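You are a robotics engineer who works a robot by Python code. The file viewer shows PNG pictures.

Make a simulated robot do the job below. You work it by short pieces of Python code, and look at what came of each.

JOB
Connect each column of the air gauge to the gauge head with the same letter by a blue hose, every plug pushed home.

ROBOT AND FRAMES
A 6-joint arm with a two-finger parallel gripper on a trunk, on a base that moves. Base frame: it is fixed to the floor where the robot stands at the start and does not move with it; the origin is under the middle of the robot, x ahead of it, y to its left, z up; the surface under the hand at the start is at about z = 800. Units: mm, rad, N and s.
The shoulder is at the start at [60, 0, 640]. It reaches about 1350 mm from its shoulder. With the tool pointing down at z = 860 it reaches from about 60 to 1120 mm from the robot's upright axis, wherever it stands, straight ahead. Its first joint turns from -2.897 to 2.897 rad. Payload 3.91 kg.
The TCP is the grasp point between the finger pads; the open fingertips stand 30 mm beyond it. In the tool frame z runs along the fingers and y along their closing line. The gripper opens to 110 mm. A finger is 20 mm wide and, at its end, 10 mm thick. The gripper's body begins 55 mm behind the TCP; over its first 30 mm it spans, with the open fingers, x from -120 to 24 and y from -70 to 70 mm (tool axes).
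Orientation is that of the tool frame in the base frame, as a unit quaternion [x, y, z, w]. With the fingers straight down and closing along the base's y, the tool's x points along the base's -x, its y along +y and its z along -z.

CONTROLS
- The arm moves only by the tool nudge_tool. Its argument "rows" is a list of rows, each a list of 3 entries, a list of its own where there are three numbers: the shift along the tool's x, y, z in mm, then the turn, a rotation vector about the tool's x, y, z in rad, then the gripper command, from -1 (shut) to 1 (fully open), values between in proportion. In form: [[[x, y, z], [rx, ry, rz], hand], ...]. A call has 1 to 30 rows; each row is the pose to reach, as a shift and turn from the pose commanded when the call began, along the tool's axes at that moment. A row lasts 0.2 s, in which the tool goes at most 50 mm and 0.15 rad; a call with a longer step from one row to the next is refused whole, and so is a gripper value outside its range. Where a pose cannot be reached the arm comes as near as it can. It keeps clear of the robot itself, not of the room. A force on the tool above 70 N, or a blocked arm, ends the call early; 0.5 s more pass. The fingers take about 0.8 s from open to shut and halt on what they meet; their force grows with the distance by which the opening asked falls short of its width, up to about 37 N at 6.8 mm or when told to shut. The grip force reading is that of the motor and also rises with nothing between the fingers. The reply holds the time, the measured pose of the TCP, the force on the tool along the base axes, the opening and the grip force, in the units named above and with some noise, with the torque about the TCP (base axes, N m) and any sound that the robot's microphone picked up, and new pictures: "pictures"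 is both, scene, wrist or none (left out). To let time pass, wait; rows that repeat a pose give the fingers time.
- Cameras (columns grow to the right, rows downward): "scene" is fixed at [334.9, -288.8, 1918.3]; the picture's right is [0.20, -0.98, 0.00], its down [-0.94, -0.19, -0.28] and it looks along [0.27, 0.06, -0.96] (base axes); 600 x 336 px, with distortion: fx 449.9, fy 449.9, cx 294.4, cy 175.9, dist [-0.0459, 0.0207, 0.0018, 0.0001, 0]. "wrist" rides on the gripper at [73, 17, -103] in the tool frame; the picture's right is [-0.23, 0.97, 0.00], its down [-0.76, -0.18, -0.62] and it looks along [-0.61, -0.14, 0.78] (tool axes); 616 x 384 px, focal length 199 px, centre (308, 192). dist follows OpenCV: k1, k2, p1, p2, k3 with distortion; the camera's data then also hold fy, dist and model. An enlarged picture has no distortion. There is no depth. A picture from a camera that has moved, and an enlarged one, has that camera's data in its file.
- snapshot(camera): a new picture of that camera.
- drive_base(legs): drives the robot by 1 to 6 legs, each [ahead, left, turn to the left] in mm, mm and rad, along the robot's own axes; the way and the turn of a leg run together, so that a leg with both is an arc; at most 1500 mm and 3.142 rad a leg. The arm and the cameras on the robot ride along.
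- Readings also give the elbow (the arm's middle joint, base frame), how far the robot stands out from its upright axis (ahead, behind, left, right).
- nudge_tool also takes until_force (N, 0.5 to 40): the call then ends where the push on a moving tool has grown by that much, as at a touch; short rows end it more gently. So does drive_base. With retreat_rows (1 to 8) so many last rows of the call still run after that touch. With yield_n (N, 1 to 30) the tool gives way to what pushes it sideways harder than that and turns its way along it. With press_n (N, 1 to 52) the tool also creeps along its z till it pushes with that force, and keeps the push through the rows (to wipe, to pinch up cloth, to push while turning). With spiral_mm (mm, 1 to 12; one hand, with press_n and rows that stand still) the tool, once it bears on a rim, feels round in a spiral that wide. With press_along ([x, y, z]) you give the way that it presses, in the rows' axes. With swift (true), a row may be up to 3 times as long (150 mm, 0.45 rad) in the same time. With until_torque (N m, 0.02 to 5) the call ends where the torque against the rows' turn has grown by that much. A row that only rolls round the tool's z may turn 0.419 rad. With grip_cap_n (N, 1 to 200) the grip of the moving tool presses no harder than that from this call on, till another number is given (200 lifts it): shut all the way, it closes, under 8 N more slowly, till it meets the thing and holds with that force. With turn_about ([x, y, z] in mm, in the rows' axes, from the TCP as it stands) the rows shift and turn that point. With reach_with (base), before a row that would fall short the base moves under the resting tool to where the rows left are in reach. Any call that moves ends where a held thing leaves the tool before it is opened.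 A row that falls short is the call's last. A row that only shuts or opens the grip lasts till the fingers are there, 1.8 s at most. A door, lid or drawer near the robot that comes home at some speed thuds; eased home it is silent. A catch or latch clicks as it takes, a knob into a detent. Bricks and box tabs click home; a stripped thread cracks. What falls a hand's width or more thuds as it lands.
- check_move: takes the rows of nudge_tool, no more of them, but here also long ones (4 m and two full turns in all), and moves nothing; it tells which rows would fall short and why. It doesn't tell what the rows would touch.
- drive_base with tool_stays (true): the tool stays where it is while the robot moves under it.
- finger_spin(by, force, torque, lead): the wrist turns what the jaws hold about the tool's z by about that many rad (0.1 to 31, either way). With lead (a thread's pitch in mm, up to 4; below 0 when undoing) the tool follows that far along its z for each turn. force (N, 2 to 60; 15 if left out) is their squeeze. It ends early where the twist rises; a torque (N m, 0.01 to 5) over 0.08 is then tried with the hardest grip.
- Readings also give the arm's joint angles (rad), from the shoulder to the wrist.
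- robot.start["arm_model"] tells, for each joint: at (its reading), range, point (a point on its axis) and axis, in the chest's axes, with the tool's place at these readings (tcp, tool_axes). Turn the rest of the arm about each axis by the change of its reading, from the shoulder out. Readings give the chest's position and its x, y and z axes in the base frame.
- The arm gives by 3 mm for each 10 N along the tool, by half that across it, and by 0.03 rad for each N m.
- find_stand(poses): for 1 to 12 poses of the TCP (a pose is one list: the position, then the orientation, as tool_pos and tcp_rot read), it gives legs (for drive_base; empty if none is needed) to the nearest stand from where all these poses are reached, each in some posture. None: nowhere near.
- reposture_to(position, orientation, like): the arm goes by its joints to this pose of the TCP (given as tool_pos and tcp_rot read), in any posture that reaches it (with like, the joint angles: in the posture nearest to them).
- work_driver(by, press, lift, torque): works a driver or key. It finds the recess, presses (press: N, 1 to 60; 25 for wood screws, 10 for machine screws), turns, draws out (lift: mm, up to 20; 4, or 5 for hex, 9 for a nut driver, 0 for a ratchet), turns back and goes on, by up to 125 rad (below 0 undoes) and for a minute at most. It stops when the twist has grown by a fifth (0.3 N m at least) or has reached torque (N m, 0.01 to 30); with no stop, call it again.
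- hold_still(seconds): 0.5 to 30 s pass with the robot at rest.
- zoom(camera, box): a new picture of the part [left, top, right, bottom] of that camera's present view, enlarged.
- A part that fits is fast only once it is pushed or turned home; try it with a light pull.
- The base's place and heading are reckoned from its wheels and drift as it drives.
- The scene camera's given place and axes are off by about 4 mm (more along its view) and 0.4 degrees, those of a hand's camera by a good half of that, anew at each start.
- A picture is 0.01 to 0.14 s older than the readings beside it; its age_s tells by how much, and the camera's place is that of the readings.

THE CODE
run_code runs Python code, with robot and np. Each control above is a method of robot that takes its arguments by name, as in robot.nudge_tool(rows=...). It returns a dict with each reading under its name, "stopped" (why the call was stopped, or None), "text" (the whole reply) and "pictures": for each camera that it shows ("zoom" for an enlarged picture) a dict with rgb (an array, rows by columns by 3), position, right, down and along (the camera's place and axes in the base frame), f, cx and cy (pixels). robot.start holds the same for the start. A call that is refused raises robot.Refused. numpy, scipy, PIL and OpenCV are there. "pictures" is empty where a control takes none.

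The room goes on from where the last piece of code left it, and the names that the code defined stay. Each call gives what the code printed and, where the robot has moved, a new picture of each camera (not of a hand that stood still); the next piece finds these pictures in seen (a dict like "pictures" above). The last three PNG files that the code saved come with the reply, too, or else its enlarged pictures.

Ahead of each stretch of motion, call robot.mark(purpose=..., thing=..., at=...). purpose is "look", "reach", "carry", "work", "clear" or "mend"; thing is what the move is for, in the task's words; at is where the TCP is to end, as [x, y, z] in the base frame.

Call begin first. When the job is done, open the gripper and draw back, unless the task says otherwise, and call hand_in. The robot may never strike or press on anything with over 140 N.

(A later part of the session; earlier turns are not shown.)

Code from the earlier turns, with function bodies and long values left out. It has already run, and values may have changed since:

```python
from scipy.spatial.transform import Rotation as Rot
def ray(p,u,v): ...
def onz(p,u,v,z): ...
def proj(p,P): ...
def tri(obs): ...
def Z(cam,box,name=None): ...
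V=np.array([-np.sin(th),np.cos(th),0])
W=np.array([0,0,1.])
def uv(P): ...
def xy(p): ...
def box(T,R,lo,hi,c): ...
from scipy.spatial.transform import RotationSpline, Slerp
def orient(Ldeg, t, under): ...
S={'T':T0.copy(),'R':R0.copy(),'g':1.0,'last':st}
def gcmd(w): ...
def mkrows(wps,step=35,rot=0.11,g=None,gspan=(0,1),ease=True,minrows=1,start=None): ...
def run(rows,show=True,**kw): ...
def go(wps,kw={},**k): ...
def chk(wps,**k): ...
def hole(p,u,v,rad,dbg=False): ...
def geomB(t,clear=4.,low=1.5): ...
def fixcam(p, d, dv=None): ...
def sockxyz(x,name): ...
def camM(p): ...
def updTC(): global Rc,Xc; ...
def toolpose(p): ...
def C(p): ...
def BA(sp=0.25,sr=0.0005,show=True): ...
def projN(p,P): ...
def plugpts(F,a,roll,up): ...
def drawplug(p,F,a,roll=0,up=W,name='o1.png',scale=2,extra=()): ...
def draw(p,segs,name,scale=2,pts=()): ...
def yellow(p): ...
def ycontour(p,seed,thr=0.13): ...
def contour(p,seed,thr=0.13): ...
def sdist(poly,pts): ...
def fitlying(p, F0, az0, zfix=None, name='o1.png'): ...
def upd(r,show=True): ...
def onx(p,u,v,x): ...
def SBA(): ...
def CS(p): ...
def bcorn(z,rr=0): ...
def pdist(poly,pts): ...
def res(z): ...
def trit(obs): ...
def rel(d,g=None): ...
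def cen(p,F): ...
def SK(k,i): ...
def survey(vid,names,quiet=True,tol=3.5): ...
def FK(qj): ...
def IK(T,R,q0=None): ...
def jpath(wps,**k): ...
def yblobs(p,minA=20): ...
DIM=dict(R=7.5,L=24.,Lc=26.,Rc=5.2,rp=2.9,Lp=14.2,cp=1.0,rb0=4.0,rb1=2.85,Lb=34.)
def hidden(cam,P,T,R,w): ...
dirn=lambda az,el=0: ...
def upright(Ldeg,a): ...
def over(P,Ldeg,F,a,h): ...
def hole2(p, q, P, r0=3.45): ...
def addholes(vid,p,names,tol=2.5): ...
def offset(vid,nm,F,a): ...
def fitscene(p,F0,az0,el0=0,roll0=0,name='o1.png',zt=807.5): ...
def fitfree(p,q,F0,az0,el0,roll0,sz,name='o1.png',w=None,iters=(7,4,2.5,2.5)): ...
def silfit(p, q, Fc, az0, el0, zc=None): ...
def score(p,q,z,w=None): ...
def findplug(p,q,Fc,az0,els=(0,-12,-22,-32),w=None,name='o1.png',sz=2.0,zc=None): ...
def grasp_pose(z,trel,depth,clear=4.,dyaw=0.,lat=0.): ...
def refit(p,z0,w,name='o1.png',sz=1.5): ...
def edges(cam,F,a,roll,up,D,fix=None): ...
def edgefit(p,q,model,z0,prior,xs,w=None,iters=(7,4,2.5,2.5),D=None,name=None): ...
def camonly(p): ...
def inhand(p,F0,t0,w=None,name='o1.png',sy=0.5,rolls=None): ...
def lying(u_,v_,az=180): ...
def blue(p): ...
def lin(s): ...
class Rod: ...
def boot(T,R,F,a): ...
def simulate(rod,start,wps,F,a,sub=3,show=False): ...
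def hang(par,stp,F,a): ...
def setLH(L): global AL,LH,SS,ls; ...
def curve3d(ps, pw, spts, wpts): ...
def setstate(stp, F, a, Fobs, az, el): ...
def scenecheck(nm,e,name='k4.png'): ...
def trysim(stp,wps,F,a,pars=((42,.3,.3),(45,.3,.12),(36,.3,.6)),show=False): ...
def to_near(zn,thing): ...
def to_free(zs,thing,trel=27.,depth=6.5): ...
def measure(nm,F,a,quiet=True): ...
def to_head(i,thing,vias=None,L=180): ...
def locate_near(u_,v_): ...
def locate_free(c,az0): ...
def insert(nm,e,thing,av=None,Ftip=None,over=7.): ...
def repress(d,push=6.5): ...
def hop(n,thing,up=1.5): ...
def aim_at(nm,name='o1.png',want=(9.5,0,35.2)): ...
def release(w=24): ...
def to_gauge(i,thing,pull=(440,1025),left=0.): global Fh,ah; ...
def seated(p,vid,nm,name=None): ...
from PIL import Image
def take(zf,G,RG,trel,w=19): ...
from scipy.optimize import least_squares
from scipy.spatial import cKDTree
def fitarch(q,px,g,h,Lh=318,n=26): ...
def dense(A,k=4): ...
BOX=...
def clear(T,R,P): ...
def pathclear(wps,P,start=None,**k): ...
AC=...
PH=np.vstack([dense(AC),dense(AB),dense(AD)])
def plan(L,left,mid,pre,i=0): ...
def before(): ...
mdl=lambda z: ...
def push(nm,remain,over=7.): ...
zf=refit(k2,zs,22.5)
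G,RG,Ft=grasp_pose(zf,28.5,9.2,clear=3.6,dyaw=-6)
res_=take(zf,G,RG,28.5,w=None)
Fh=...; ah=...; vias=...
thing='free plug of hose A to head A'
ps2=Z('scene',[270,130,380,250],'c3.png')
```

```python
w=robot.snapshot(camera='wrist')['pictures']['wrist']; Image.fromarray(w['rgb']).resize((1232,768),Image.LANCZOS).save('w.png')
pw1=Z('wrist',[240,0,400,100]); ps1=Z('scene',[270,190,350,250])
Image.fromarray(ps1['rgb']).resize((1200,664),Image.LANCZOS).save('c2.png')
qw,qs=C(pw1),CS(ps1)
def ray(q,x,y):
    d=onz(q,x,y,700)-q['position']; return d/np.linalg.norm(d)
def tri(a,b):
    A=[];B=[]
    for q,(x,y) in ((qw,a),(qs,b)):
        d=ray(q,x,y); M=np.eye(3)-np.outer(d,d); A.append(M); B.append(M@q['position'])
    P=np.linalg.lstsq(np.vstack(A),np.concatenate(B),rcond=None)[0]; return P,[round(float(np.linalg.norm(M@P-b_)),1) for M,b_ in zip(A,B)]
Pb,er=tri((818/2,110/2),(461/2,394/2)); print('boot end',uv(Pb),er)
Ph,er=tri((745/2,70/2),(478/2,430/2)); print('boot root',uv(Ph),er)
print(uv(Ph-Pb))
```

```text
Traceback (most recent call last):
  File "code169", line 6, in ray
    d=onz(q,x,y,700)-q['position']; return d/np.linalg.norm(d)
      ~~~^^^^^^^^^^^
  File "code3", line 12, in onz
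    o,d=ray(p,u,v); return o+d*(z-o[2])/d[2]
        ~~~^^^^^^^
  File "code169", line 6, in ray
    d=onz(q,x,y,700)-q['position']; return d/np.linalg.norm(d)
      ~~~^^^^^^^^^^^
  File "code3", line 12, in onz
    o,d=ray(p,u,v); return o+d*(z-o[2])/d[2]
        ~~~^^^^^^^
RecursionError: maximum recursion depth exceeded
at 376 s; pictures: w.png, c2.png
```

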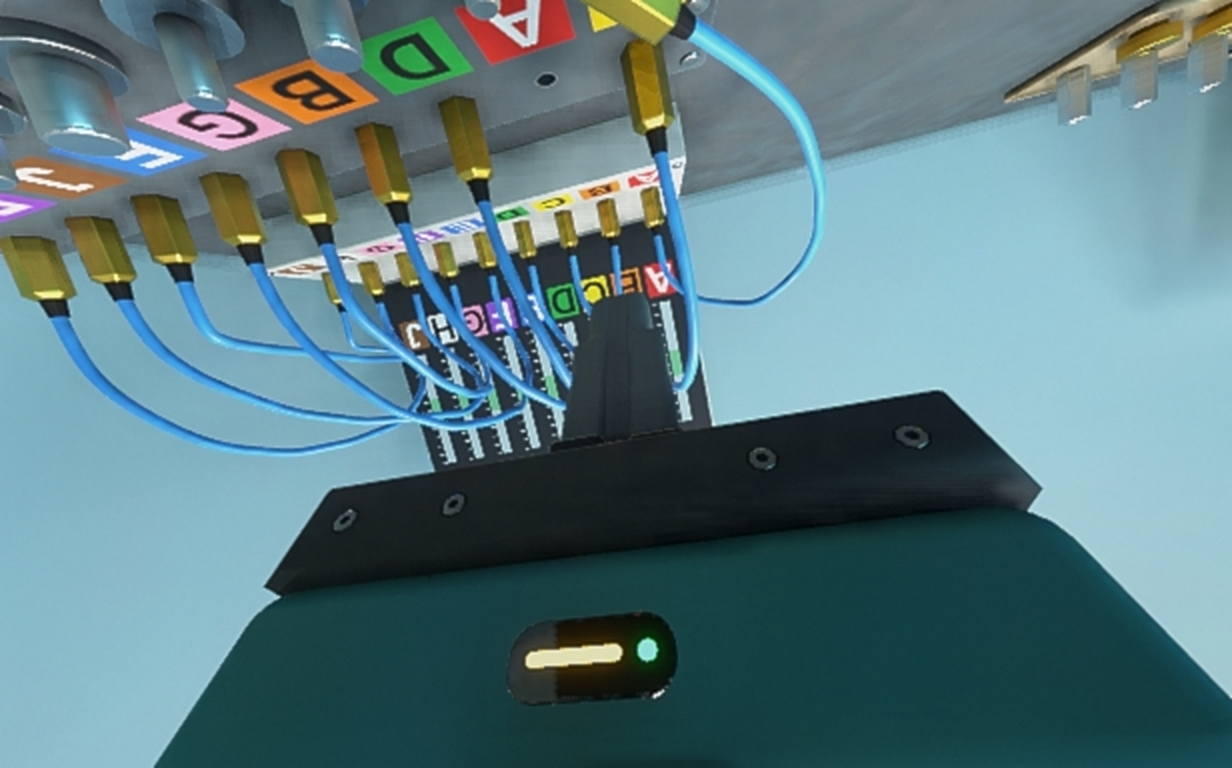

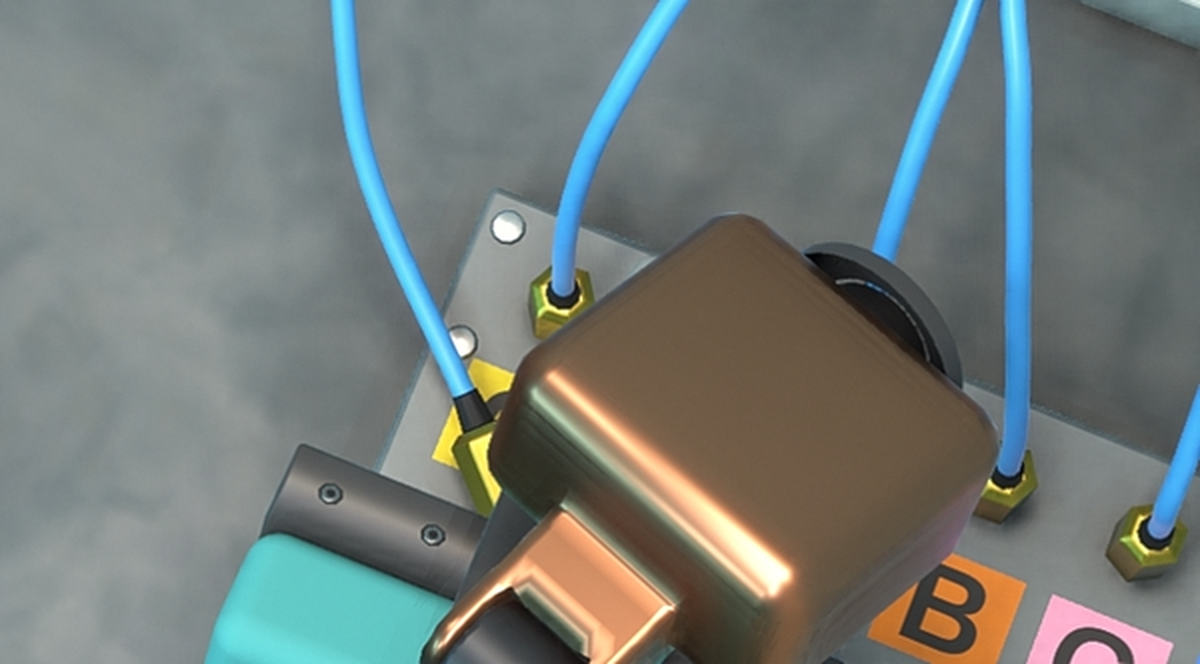

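```python
import linecache
src=''.join(linecache.getlines('code3'))
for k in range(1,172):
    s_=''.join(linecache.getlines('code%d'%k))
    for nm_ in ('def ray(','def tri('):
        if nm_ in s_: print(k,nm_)
exec(src[:src.index('def onz')]); exec(src[src.index('def tri'):src.index('np.set_printoptions')])
Pb,er=tri([(qw,818/2,110/2),(qs,461/2,394/2)]); print('boot end',uv(Pb),er)
Ph,er=tri([(qw,745/2,70/2),(qs,478/2,430/2)]); print('boot root',uv(Ph),er)
print(uv(Ph-Pb))
for i in range(3): print('label/head',i,uv(SK('h',i)))
```

```text
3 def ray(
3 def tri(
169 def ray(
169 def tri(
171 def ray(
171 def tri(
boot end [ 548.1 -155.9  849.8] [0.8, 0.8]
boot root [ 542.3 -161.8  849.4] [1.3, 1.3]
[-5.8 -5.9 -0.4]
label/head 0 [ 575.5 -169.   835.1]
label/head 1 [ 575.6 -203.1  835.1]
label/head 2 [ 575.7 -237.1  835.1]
at 376 s; pictures: none, as the robot has not moved
```

```python
qs2=CS(ps2); qwf=C(w)
def ptree(px):
    px=np.array(px,float)/2; s=np.r_[0,np.cumsum(np.linalg.norm(np.diff(px,axis=0),axis=1))]; ss=np.linspace(0,s[-1],600); return cKDTree(np.c_[np.interp(ss,s,px[:,0]),np.interp(ss,s,px[:,1])])
t1=ptree([(694,32),(740,58),(780,92),(808,135),(820,185),(816,240),(797,277),(765,298),(730,302),(700,297),(675,280),(662,255),(657,238)])
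t2=ptree([(450,530),(425,480),(400,420),(388,350),(389,280),(400,220),(425,172),(470,140),(520,105),(565,87),(610,92),(638,110),(640,140)])
n=26; A_=SK('g',0)+W*34; B_=Pb; t=np.linspace(0,1,n+1); P0=A_+np.outer(t,B_-A_)+np.outer(np.sin(np.pi*t),V*65+W*55); ds=318/n
mk=lambda x:np.vstack([A_-W*ds,A_,x[:-1].reshape(-1,3),B_])
def f(x):
    P=mk(x); d=np.diff(P,axis=0)
    return np.r_[(np.linalg.norm(d[1:],axis=1)-x[-1])*3,np.diff(d,axis=0).ravel()*.5,t1.query(projN(qwf,P[2:-1]))[0]*1.,t2.query(projN(qs2,P[2:-1]))[0]*.7]
sol=least_squares(f,np.r_[P0[1:-1].ravel(),ds],max_nfev=100); AA=mk(sol.x)[1:]; print('len',sol.x[-1]*n,sol.cost)
print(np.array([uv(p) for p in AA[::2]]).round())
a0=Pb-AA[-2]; a0/=np.linalg.norm(a0); print('end dir',np.degrees(np.arctan2(*uv(a0)[1::-1])),np.degrees(np.arcsin(a0[2])))
out=[]
for el in (-5,-12,-20):
  for ro in (-20,0,20):
    z0=np.r_[Pb+34*dirn(np.radians(226),np.radians(el)),np.radians([226,el,ro])]
    try:
        z,md,nn=edgefit(pw1,qw,lambda z:(z[:3],dirn(z[3],z[4]),z[5],W,DIM),z0,lambda z:np.r_[(z[:3]-34*dirn(z[3],z[4])-Pb)/1.,(z[3]-z0[3])/.05],[1,1,1,.03,.05,.05],iters=(12,8,5,3))
        print(el,ro,uv(z[:3]),np.degrees(z[3:]),round(md,2),nn); out.append((md,z))
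    except Exception as ex: print(ex)
```

```text
len 309.73882696103357 15.7146823478263
[[ 741. -169.  869.]
 [ 742. -165.  893.]
 [ 739. -154.  913.]
 [ 730. -137.  926.]
 [ 713. -121.  931.]
 [ 693. -108.  930.]
 [ 674.  -96.  923.]
 [ 654.  -92.  910.]
 [ 634.  -95.  898.]
 [ 615. -100.  885.]
 [ 597. -109.  871.]
 [ 581. -123.  860.]
 [ 564. -139.  853.]
 [ 548. -156.  850.]]
end dir -134.2529370137842 -6.623262638673393
-5 -20 [ 524.4 -181.1  845.3] [227.8  -7.  -34.2] 0.8 41
-5 0 [ 525.4 -179.6  842.3] [225.3 -10.9  -5.2] 0.38 50
-5 20 [ 523.6 -180.   843.5] [225.2 -10.6   2.8] 0.28 48
-12 -20 [ 525.3 -179.6  842.4] [225.3 -10.8  -5.3] 0.42 49
-12 0 [ 525.2 -179.5  842.4] [225.2 -10.8  -5.3] 0.46 49
-12 20 [ 523.6 -180.   843.5] [225.1 -10.6   2.7] 0.25 48
-20 -20 [ 525.2 -179.5  842.4] [225.2 -10.8  -5.3] 0.45 49
-20 0 [ 525.3 -179.6  842.4] [225.3 -10.9  -5.2] 0.39 49
-20 20 [ 524.4 -179.9  843.2] [225.3 -10.7  22.3] 0.31 42
at 376 s; pictures: none, as the robot has not moved
```

```python
zs=np.r_[xy([524.5,-179.8,843]),np.radians([225.2,-10.7,0])]
def cyl(c,r,z0,z1): return np.array([xy([c[0]+r*np.cos(a),c[1]+r*np.sin(a),z]) for a in np.arange(16)*np.pi/8 for z in np.linspace(z0,z1,max(2,int((z1-z0)/3)))])
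HARD=np.vstack([cyl((511,-169),4.8,836,857),cyl((511,-169),11.5,836,839),cyl((511,-203),3.6,836,857),cyl((511,-203),11.5,836,839),cyl((511,-237),4.8,836,857),cyl((575.5,-169),7.5,836,860),cyl((575.5,-169),3.5,860,870),cyl((575.7,-237),7.5,836,860),cyl((557,-152),4,835,838)])
BOX={'fl':([-10,11,8],[10,21.5,30]),'fr':([-10,-21.5,8],[10,-11,30]),'fl2':([-12,11,-55],[12,27,12]),'fr2':([-12,-27,-55],[12,-11,12]),'rail':([-24,-70,-85],[24,70,-55]),'body':([-32,-66,-150],[32,66,-85]),'brk':([-120,-15,-110],[0,15,-70]),'housing':([-135,-42,-110],[-85,20,-52]),'cam':([30,-10,-135],[90,45,-90])}
for tr in (27,24):
  for dy in (-7,0,7):
    G,RG,Ft=grasp_pose(zs,tr,11,clear=4,dyaw=dy)
    sh=lambda P,o=0:{k:round(v+o) for k,v in clear(G,RG,P).items() if v+o<12}
    print(tr,dy,uv(G),'low',uv(G+RG@[-10,0,30])[2].round(1),'hard',sh(HARD,2),'C',sh(dense(AC)),'A',sh(dense(AA[:-3])))
```

```text
27 -7 [ 540.9 -164.8  867.8] low 836.2 hard {'fl': 2, 'fr': 10, 'fl2': 7, 'fr2': 7} C {'fr2': 7, 'rail': -3, 'body': -5} A {'brk': -6, 'housing': -24}
27 0 [ 540.2 -164.   867.8] low 836.2 hard {'fl': 1, 'fr': 8, 'fl2': 5, 'fr2': 4} C {'fr2': 5, 'rail': -7, 'body': -8} A {'brk': 5, 'housing': -20}
27 7 [ 539.4 -163.3  867.8] low 836.2 hard {'fl': 0, 'fr': 7, 'fl2': 4, 'fr2': 2} C {'fr2': 5, 'rail': -11, 'body': -4} A {'housing': -10}
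24 -7 [ 540.  -165.5  867.8] low 836.3 hard {'fl': 1, 'fr': 11, 'fl2': 6, 'fr2': 8} C {'fr2': 10, 'rail': 1, 'body': 0} A {'brk': -2, 'housing': -19}
24 0 [ 539.4 -164.8  867.8] low 836.3 hard {'fl': 1, 'fr': 9, 'fl2': 4, 'fr2': 5} C {'fr2': 7, 'rail': -3, 'body': -5} A {'brk': 8, 'housing': -17}
24 7 [ 538.7 -164.2  867.8] low 836.3 hard {'fl': 0, 'fr': 8, 'fl2': 2, 'fr2': 2} C {'fr2': 6, 'rail': -7, 'body': -3} A {'housing': -8}
at 376 s; pictures: none, as the robot has not moved
```

```python
BOX['housing']=([-135,-66,-110],[-85,16,-53])
for tr,dy in ((22,-6),(22,-8),(21,-6),(23,-8)):
    G,RG,Ft=grasp_pose(zs,tr,10.5,clear=4,dyaw=dy)
    print(tr,dy,uv(G),'low',uv(G+RG@[-10,0,30])[2].round(1),'hard',sh(HARD,2),'C',sh(dense(AC)),'A',sh(dense(AA[:-3])))
G,RG,Ft=grasp_pose(zs,22,10.5,clear=4,dyaw=-6)
wp=[(G+W*38,RG)]; o=jpath(wp,step=20,rot=0.12); print(pathclear(wp,np.vstack([PH,dense(AA),HARD])))
print(robot.check_move(rows=mkrows(wp,step=20,rot=0.12))['text'])
```

```text
22 -6 [ 539.2 -166.   868.2] low 836.9 hard {'fl': 1, 'fr': 11, 'fl2': 5, 'fr2': 8} C {'fr2': 11, 'rail': 3, 'body': 4} A {'brk': 3, 'housing': -14}
22 -8 [ 539.3 -166.2  868.2] low 836.9 hard {'fl': 1, 'fr': 12, 'fl2': 6, 'fr2': 9} C {'fr2': 12, 'rail': 4, 'body': 5} A {'brk': 3, 'housing': -14}
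21 -6 [ 538.8 -166.2  868.2] low 836.9 hard {'fl': 1, 'fr': 11, 'fl2': 5, 'fr2': 8} C {'fr2': 12, 'rail': 5, 'body': 6} A {'brk': 6, 'housing': -13}
23 -8 [ 539.6 -165.9  868.3] low 836.8 hard {'fl': 1, 'fr': 12, 'fl2': 6, 'fr2': 9} C {'fr2': 11, 'rail': 3, 'body': 3} A {'brk': 1, 'housing': -15}
n 14 min [ 0.48 -0.32  1.96 -0.17  0.56 -1.52] max [ 0.78 -0.08  2.31  1.23  1.37 -0.92] maxstep [0.03 0.03 0.04 0.19 0.08 0.12]
{'fl': (15, [545.0, -185.0, 929.0]), 'fr': (18, [539.0, -167.0, 907.0]), 'fr2': (19, [539.0, -166.0, 906.0]), 'rail': (21, [539.0, -166.0, 906.0]), 'housing': (1, [540.0, -171.0, 912.0])}
every row is in reach
at 376 s; pictures: scene, wrist
```

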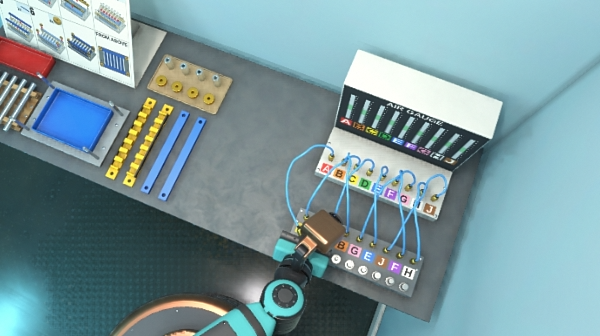

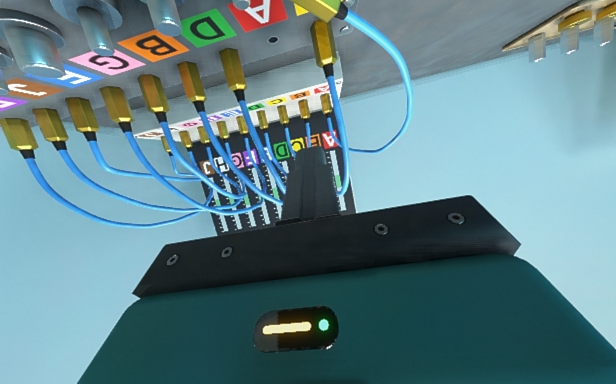

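```python
T,R=S['T'].copy(),S['R'].copy()
Rm=Slerp([0,1],Rot.from_matrix([R,RG]))(0.55).as_matrix()
wp=[((T+G+W*42)/2+xy([-4,3,12]),Rm),(G+W*42,RG)]; print(pathclear(wp,np.vstack([PH,dense(AA),HARD])))
robot.mark(purpose='mend',thing='free plug of hose A',at=G.tolist())
r=go(wp,step=20,rot=0.125,g=gcmd(21),gspan=(0,0.6),kw=dict(pictures='both'))
k2=Z('wrist',[252,100,372,175],'k2.png')
zf=refit(k2,zs,r['grip_width'])
p=Z('scene',[255,150,355,260],'k4.png')
```

```text
{'fl': (18, [546.0, -192.0, 937.0]), 'fr': (19, [539.0, -166.0, 910.0]), 'fr2': (20, [539.0, -166.0, 910.0]), 'rail': (23, [539.0, -166.0, 910.0]), 'housing': (7, [538.0, -169.0, 921.0])}
t 379.5 uv [ 537.5 -165.9  909.4] (rd [ 0.6 -0.2 -0.7] ) F [0.1 0.2 0.3] w 21.1 gf 0.0 J [0.485, -0.086, 0.0, 1.967, -0.166, 1.377, -0.932] stop None
  rows 13 err [-1.6  0.1 -0.8] mrad [ 1.2  3.  -4. ]
face [ 524.9 -180.5  842.7] az/el/roll [225.7 -12.    2.5] res 0.19 145
at 379 s; pictures: scene, wrist, k2.png, o1.png, k4.png
```

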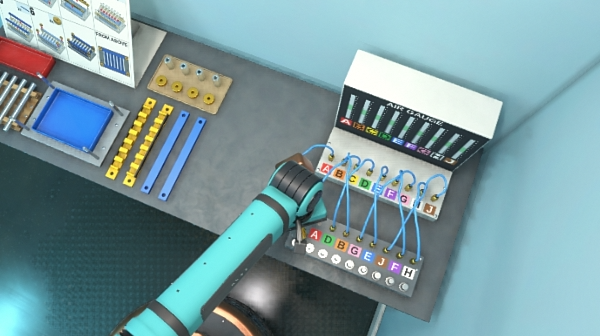

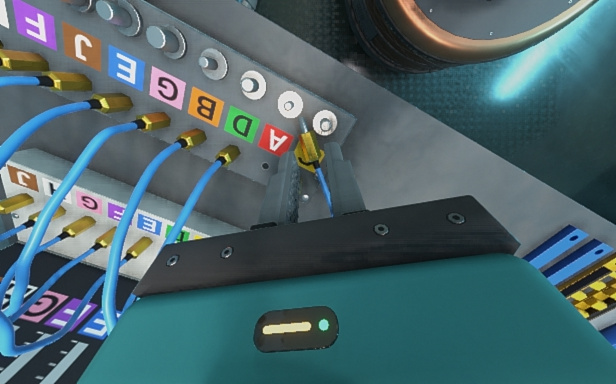

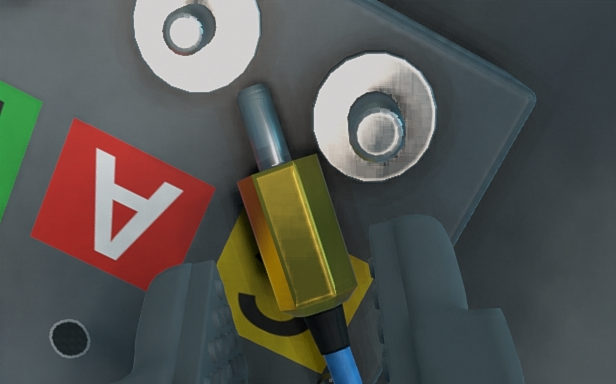

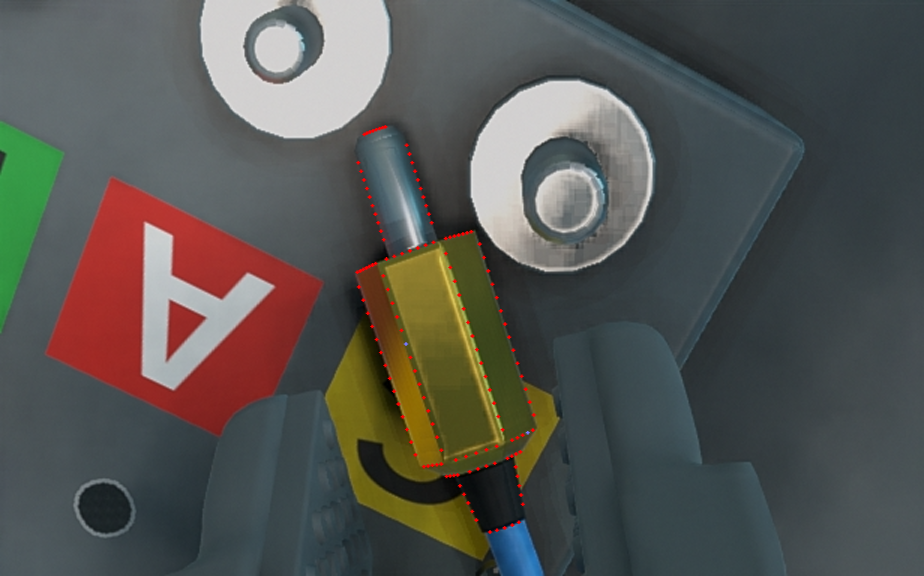

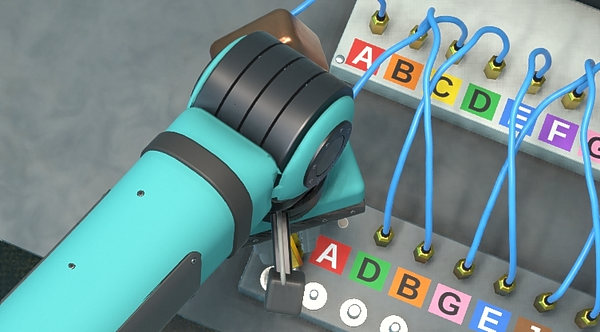

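```python
q=C(k2); f_=1/1.5
cc=onz(q,561*f_,174*f_,839); print('collar',uv(cc),np.linalg.norm(onz(q,653*f_,174*f_,839)-cc))
cp=onz(q,571*f_,200*f_,856); print('pin top',uv(cp),np.linalg.norm(onz(q,607*f_,200*f_,856)-cp))
c_=uv(cc)[:2]
HARD=np.vstack([cyl(c_,4.6,836,857),cyl(c_,11.8,836,839.5),cyl((511,-203),3.6,836,857),cyl((511,-203),11.5,836,839.5),cyl((575.5,-169),7.5,836,860),cyl((575.5,-169),3.5,860,870),cyl((557,-152),4,835,838)])
BOX['fl']=([-10,10.5,8],[10,21,30]); BOX['fr']=([-10,-21,8],[10,-10.5,30])
for tr,dp,cl,dy in ((23,10,4,-5),(23,9.5,4.5,-5),(23,9.5,4,-5),(23,9,4,-5)):
    G,RG,Ft=grasp_pose(zf,tr,dp,clear=cl,dyaw=dy)
    print(tr,dp,cl,uv(G),'low',uv(G+RG@[-10,0,30])[2].round(1),'hard',{k:round(v+2,1) for k,v in clear(G,RG,HARD).items() if v<8},'C',sh(dense(AC)))
```

```text
collar [ 510.  -168.9  839. ] 10.704094969156989
pin top [ 509.9 -168.4  856. ] 3.8408270649591483
23 10 4 [ 539.2 -166.7  868.9] low 837.6 hard {'fl': np.float64(1.2), 'fl2': np.float64(5.5), 'fr2': np.float64(7.9)} C {'fr2': 11, 'rail': 4, 'body': 4}
23 9.5 4.5 [ 539.5 -166.4  869.5] low 838.2 hard {'fl': np.float64(1.8), 'fl2': np.float64(6.2), 'fr2': np.float64(7.7)} C {'fr2': 11, 'rail': 4, 'body': 4}
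23 9.5 4 [ 539.1 -166.8  869.4] low 838.1 hard {'fl': np.float64(1.6), 'fl2': np.float64(5.7), 'fr2': np.float64(8.1)} C {'fr2': 11, 'rail': 4, 'body': 4}
23 9 4 [ 539.  -166.8  869.9] low 838.6 hard {'fl': np.float64(2.1), 'fl2': np.float64(5.9), 'fr2': np.float64(8.3)} C {'fr2': 11, 'rail': 4, 'body': 4}
at 379 s; pictures: none, as the robot has not moved
```

```python
G,RG,Ft=grasp_pose(zf,23,10,clear=4,dyaw=-5); print(uv(G),uv(G-S['T']))
d=G-S['T']; dR=(Rot.from_matrix(S['R']).inv()*Rot.from_matrix(RG)).as_rotvec()
fr=[.15,.33,.5,.66,.8,.92,1.]
rows=[[(S['R'].T@np.r_[d[:2]*min(1,3*f),d[2]*f]).round(2).tolist(),(dR*min(1,3*f)).round(5).tolist(),S['g']] for f in fr]
r=run(rows,until_force=3,pictures='wrist')
Fi,ai=before()
```

```text
[ 539.2 -166.7  868.9] [  1.7  -0.8 -40.5]
t 381.6 uv [ 538.7 -167.6  869. ] (rd [ 0.3 -0.4  0.5] ) F [-0.5  0.4 -0.1] w 21.1 gf 0.0 J [0.489, -0.068, 0.0, 2.023, -0.166, 1.293, -0.951] stop None
face [ 526.  -179.7  841.8] az/el/roll [226.8  -4.5   0.1] res 0.35 128
 F [12.  -0.9 30.1] mid y 0.5 trel 15.5 clear 2.1 depth 5.8 low corner z 837.6451128927731
at 382 s; pictures: scene, wrist, o2.png
```

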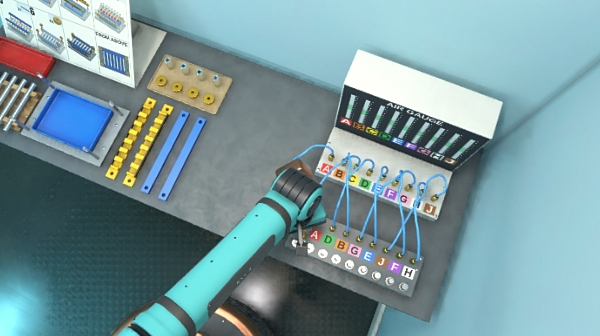

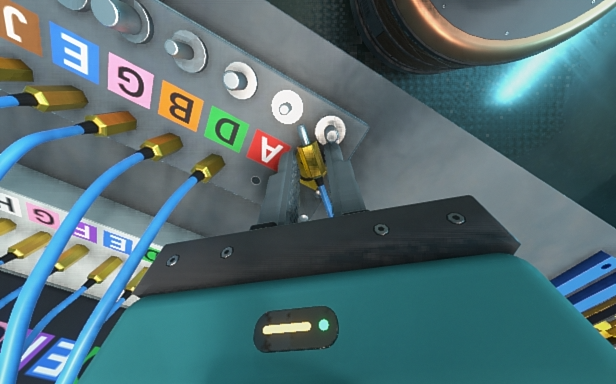

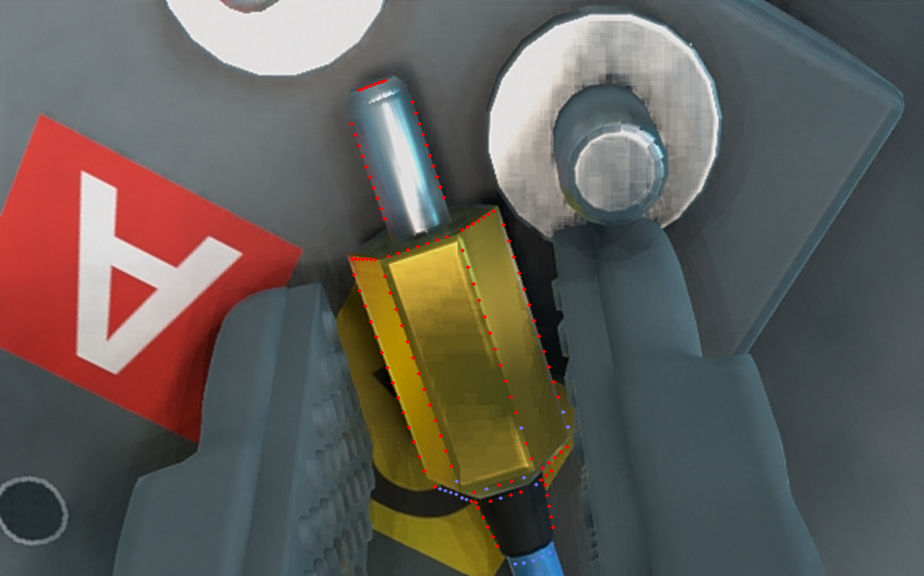

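```python
p=Z('wrist',[252,114,372,189]); out=[]
for el in (-4,-1,2):
    z0=np.r_[xy([526,-179.7,841.6]),np.radians([226.8,el,0])]
    z=refit(p,z0,21.1,name='o%d.png'%(len(out)+1),sz=0.5); out.append((score(p,C(p),z,21.1),z))
print([round(o[0],3) for o in out]); zf=max(out,key=lambda o:o[0])[1]
for tr,dp,cl in ((24,5.8,3.3),(26,5.8,3.3)):
    G,RG,Ft=grasp_pose(zf,tr,dp,clear=cl,dyaw=-5)
    print(tr,uv(G),'low',uv(G+RG@[-10,0,30])[2].round(1),'housing',uv(G+RG@[-125,0,-53]),'hard',{k:round(v+2,1) for k,v in clear(G,RG,HARD).items() if v<8},'C',sh(dense(AC)))
```

```text
face [ 525.7 -180.   842.2] az/el/roll [226.4  -1.6   0.1] res 0.20 138
face [ 525.7 -180.   842.2] az/el/roll [226.4  -1.6   0.2] res 0.19 138
face [ 525.7 -180.   842.2] az/el/roll [226.4  -1.7   0.2] res 0.20 139
[0.557, 0.557, 0.558]
24 [ 542.7 -163.3  868.5] low 837.0 housing [644.5 -73.4 870. ] hard {'fl': np.float64(3.1), 'fr': np.float64(7.9), 'fl2': np.float64(9.5), 'fr2': np.float64(3.4)} C {'fr2': 1, 'rail': -13, 'body': -11}
26 [ 543.3 -162.7  868.4] low 837.0 housing [645.1 -72.9 865.2] hard {'fl': np.float64(3.3), 'fr': np.float64(7.5), 'fr2': np.float64(2.4)} C {'fr2': -1, 'rail': -16, 'body': -11}
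at 382 s; pictures: o1.png, o2.png, o3.png
```

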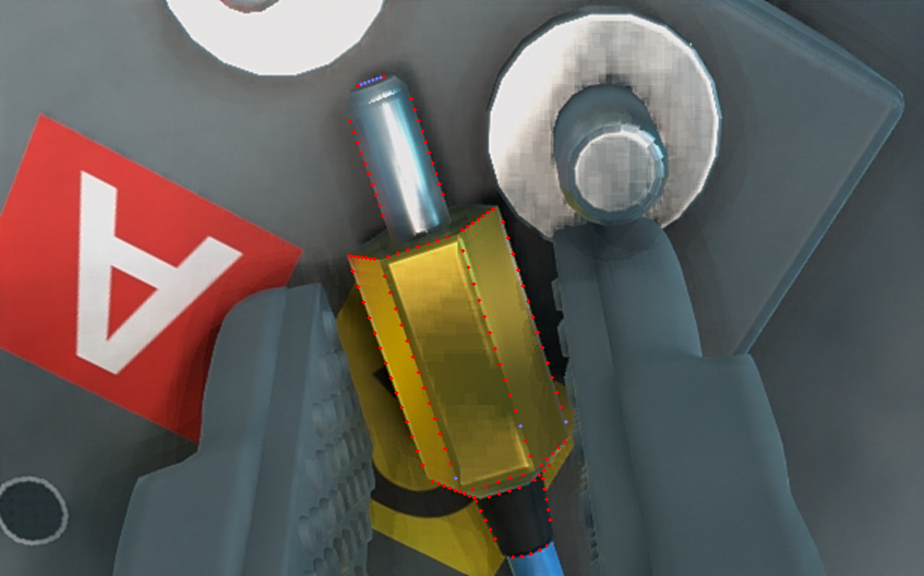

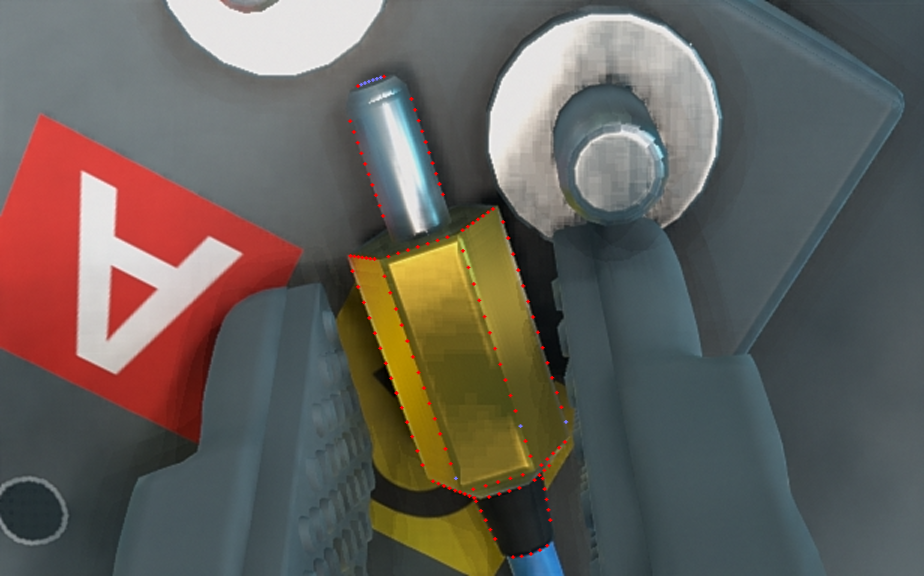

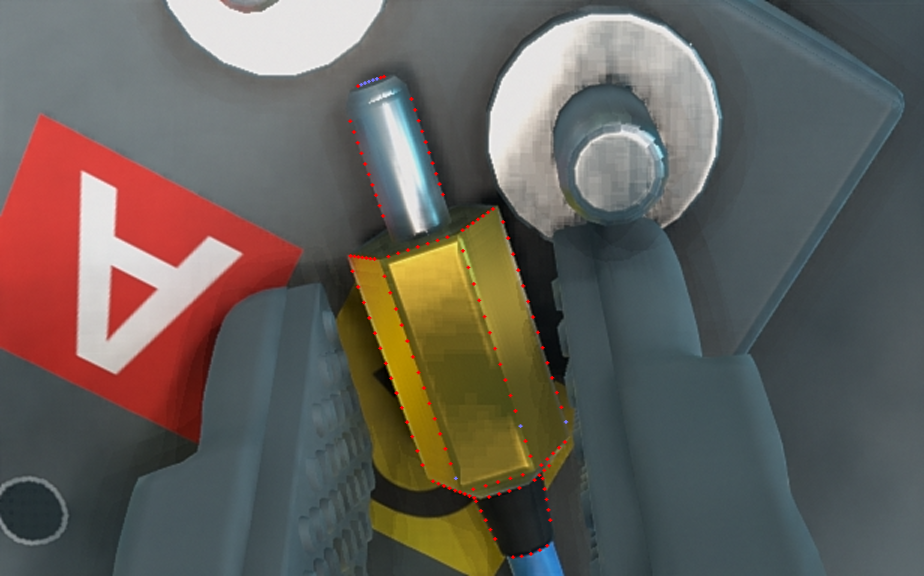

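```python
G,RG,Ft=grasp_pose(zf,25,6.3,clear=3.3,dyaw=-4)
T,R=S['T'].copy(),S['R'].copy(); dR=(Rot.from_matrix(R).inv()*Rot.from_matrix(RG)).as_rotvec(); tp=np.array([0,0,30.])
a_,b_=T+R@tp,G+RG@tp; rows=[]
for f in (.25,.55,.82,1.):
    Rf=R@Rot.from_rotvec(dR*f).as_matrix(); Tf=a_+(b_-a_)*f-Rf@tp
    rows.append([(R.T@(Tf-T)).round(2).tolist(),(dR*f).round(5).tolist(),S['g']])
print(rows)
r=run(rows,until_force=4,pictures='wrist')
Fi,ai=before()
```

```text
[[[-1.6, 0.21, -0.18], [0.00301, 0.05399, -0.00716], -0.6182], [[-3.52, 0.48, -0.28], [0.00662, 0.11878, -0.01575], -0.6182], [[-5.24, 0.73, -0.26], [0.00987, 0.17709, -0.02348], -0.6182], [[-6.37, 0.91, -0.2], [0.01204, 0.21596, -0.02864], -0.6182]]
t 383.1 uv [ 544.5 -163.3  867.6] (rd [ 0.1  0.7 -0.8] ) F [-0.3 -0.5  1. ] w 21.1 gf 0.0 J [0.408, -0.021, 0.0, 2.002, -0.337, 1.407, -0.859] stop None
face [ 524.9 -179.3  843. ] az/el/roll [226.4   0.   -8.9] res 0.26 109
 F [13.4  1.6 32.6] mid y 2.4 trel 23.4 clear 4.1 depth 6.9 low corner z 836.1401554236323
at 383 s; pictures: scene, wrist, o2.png
```

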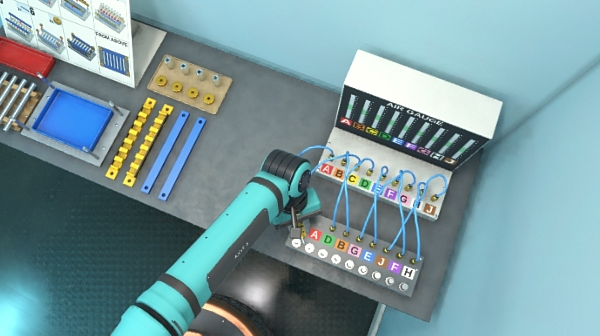

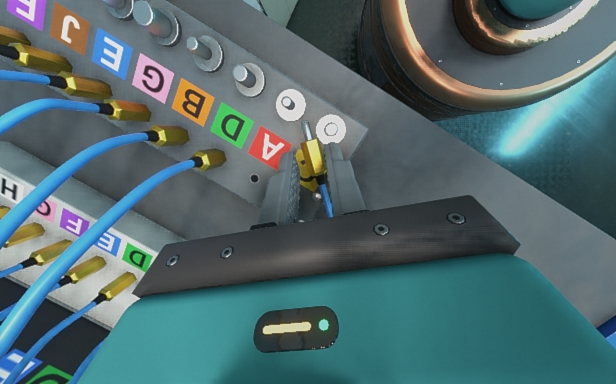

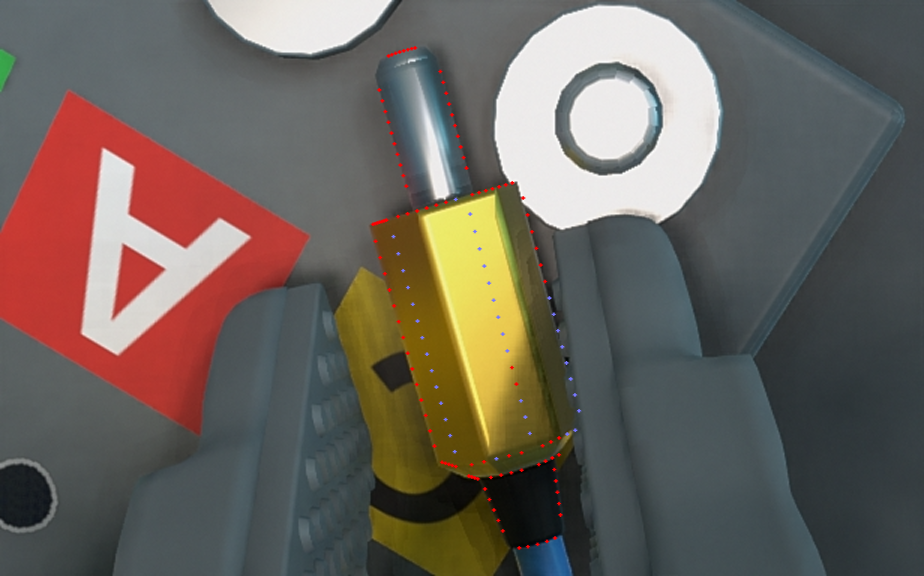

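```python
adj=(S['R']@ai)*0.6+S['R'][:,1]*0.8
r=run([rel(adj,-1)],pictures='wrist')
p=Z('wrist',[252,114,372,189]); res_=inhand(p,Fi-[0.5,0,0.3],23.4,rolls=(0,15,30))
```

```text
t 383.9 uv [ 544.6 -164.4  868.3] (rd [-1.   1.4 -0.4] ) F [ 0.4 -0.1  0.3] w 11.7 gf 37.1 J [0.41, -0.023, 0.0, 2.002, -0.337, 1.408, -0.86] stop None
F [13.21 -0.1  33.02] pitch/yaw/roll [23.52  0.08 28.27] clear 4.1 depth 6.5 tip [26.04 -0.08 38.61] spread [0.01 0.   0.02] res 0.15 83
at 384 s; pictures: scene, wrist, o1.png
```

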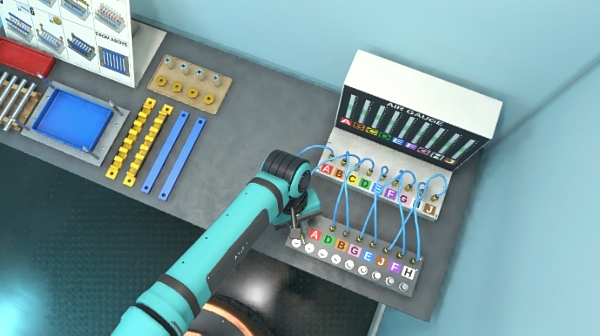

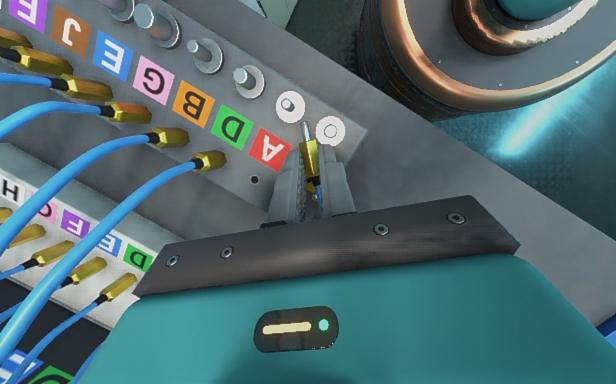

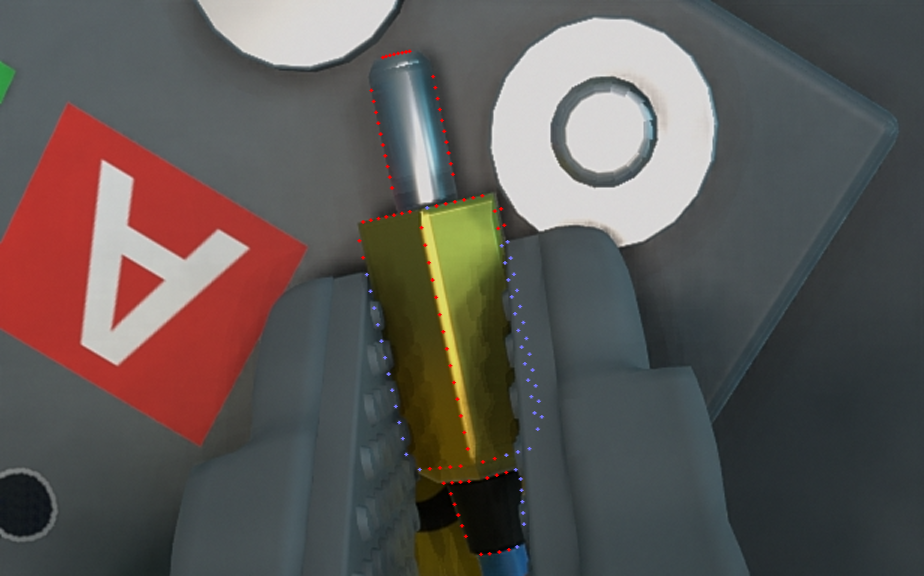

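```python
Fh,ah,zh=res_; T,R=S['T'].copy(),S['R'].copy(); Th,Rh=over(SK('h',1),180,Fh,ah,10.5)
sl=Slerp([0,1],Rot.from_matrix([R,Rh])); Rf=lambda f:sl(f).as_matrix()
BOX={'finger':([-12,-21,-55],[12,21,12]),'tip':([-10,-16.5,12],[10,16.5,30]),'plug':([5,-7,24],[28,7,41]),'rail':([-24,-70,-85],[24,70,-55]),'body':([-32,-66,-150],[32,66,-85]),'housing':([-135,-66,-110],[-85,16,-53]),'cam':([30,-10,-135],[90,45,-90])}
HARD2=np.vstack([cyl(c_,4.2,836,857),cyl((510,-203),3.6,836,857),cyl((510,-237),4.8,836,857),cyl((575.5,-169),7.5,836,860),cyl((575.5,-169),3.5,860,870),cyl((575.7,-237),7.5,836,860)])
wp=[(T+xy([-2,0,30]),Rf(0.06)),(xy([536,-172,926]),Rf(0.45)),(xy([541,-193,932]),Rf(0.85)),(Th+xy([-3,0,26]),Rh),(Th,Rh)]
jpath(wp,step=12,rot=0.085); print('hard',pathclear(wp,HARD2)); print('hoses',pathclear(wp,PH))
def elastica(P,B_,dB,Lh=312):
    n=len(P)-1; ds=Lh/n; A_=SK('g',0)+W*34
    mk=lambda x:np.vstack([A_-W*ds,A_,x.reshape(-1,3),B_,B_+dB*ds])
    def f(x):
        Q=mk(x); d=np.diff(Q,axis=0); return np.r_[(np.linalg.norm(d,axis=1)-ds)*3,np.diff(d,axis=0).ravel(),(x-P[1:-1].ravel())*0.002]
    return mk(least_squares(f,P[1:-1].ravel(),max_nfev=40).x)[1:-1]
P=AA.copy(); Cd=dense(AC)
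for j,rw in enumerate(mkrows(wp,step=20,rot=0.15,ease=False)):
    Tt=T+R@rw[0]; Rt=R@Rot.from_rotvec(rw[1]).as_matrix(); P=elastica(P,Tt+Rt@(Fh-34*ah),Rt@ah); Pd=dense(P)
    D_=np.linalg.norm(Pd[:,None]-Cd[None],axis=2); i,k=np.unravel_index(D_.argmin(),D_.shape)
    print(j,uv(Tt).round(),'tip',uv(Tt+Rt@(Fh+14*ah)).round(),'A-C dist %.0f'%D_.min(),uv(Pd[i]-Cd[k]).round(),'at',uv(Cd[k]).round())
```

```text
n 25 min [ 0.41 -0.32  1.97 -0.33  0.55 -2.  ] max [ 0.81 -0.02  2.41  1.7   1.41 -0.86] maxstep [0.03 0.02 0.04 0.23 0.06 0.18]
hard {'finger': (6, [544.0, -164.0, 880.0]), 'tip': (3, [544.0, -164.0, 880.0]), 'plug': (4, [544.0, -164.0, 880.0])}
hoses {'finger': (7, [544.0, -164.0, 880.0]), 'tip': (13, [548.0, -203.0, 906.0]), 'plug': (19, [540.0, -189.0, 932.0]), 'rail': (-7, [544.0, -164.0, 880.0]), 'body': (-5, [544.0, -164.0, 880.0]), 'housing': (10, [538.0, -167.0, 918.0])}
0 [ 544. -164.  887.] tip [ 516. -190.  860.] A-C dist 26 [-16.  19.  -8.] at [ 576. -169.  872.]
1 [ 543. -164.  899.] tip [ 515. -189.  870.] A-C dist 25 [-16.  19.   3.] at [ 576. -169.  875.]
2 [ 541. -165.  907.] tip [ 516. -188.  875.] A-C dist 25 [-17.  17.   3.] at [ 578. -168.  884.]
3 [ 539. -166.  913.] tip [ 516. -187.  878.] A-C dist 24 [-17.  17.   4.] at [ 581. -168.  893.]
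4 [ 538. -168.  918.] tip [ 518. -186.  880.] A-C dist 24 [-17.  16.   6.] at [ 584. -167.  902.]
5 [ 537. -169.  922.] tip [ 521. -185.  881.] A-C dist 25 [-19.  13.   8.] at [ 586. -167.  907.]
6 [ 536. -171.  925.] tip [ 524. -184.  882.] A-C dist 25 [-19.  12.  11.] at [ 591. -167.  915.]
7 [ 536. -173.  927.] tip [ 529. -184.  882.] A-C dist 26 [-21.   7.  13.] at [ 591. -167.  915.]
8 [ 537. -176.  928.] tip [ 534. -185.  883.] A-C dist 27 [-21.   6.  15.] at [ 597. -168.  926.]
9 [ 538. -179.  930.] tip [ 538. -186.  884.] A-C dist 28 [-24.  -1.  15.] at [ 597. -168.  926.]
10 [ 539. -183.  931.] tip [ 544. -189.  885.] A-C dist 31 [-25. -11.  14.] at [ 591. -167.  915.]
11 [ 540. -188.  932.] tip [ 549. -191.  886.] A-C dist 34 [-25. -16.  16.] at [ 592. -167.  918.]
12 [ 541. -192.  932.] tip [ 555. -194.  888.] A-C dist 33 [ 9. 21. 23.] at [ 679. -192.  978.]
13 [ 543. -197.  928.] tip [ 563. -198.  886.] A-C dist 28 [10. 20. 17.] at [ 684. -195.  979.]
14 [ 547. -202.  915.] tip [ 571. -203.  876.] A-C dist 23 [ 6. 16. 15.] at [ 684. -195.  979.]
15 [ 549. -203.  902.] tip [ 574. -203.  863.] A-C dist 19 [ 6. 10. 16.] at [ 676. -191.  978.]
16 [ 551. -203.  885.] tip [ 576. -203.  846.] A-C dist 14 [ 1.  7. 12.] at [ 673. -190.  978.]
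at 384 s; pictures: none, as the robot has not moved
```

```python
robot.mark(purpose='carry',thing=thing,at=Th.tolist())
r=go(wp,step=13,rot=0.095,kw=dict(pictures='both'))
print(S['last']['stopped'],S['last']['grip_width'])
if not S['last']['stopped']:
    F2,a2_,e,av=measure(('h',1),Fh,ah); scenecheck(('h',1),e)
```

```text
t 389.0 uv [ 550.6 -201.1  884.8] (rd [-1.9  0.7  0.4] ) F [-0.1  0.4 -0.6] w 11.7 gf 36.7 J [0.81, -0.278, 0.0, 2.414, 1.684, 0.562, -1.983] stop None
  rows 23 err [ 0.   1.8 -0.1] mrad [1.5 5.  1.4]
None 11.7
dv [-0.07 -0.01 -0.44] [('h', 1)]
F [13.07 -0.08 33.26] pitch/yaw/roll [24.14  0.2  30.4 ] clear 4.1 depth 6.5 tip [25.84 -0.03 38.98] spread [0.   0.   0.01] res 0.33 81
 tip moved in hand [-0.2  0.1  0.4]
 old:tip-socket uv [-0.25  1.92  9.77] in L,y [0.25 1.92] axis [ -0.29   0.09 -57.3 ]
 new:tip-socket uv [0.17 1.97 9.8 ] in L,y [-0.17  1.97] axis [  0.32   0.21 -57.3 ]
at 389 s; pictures: scene, wrist, o1.png, k4.png
```

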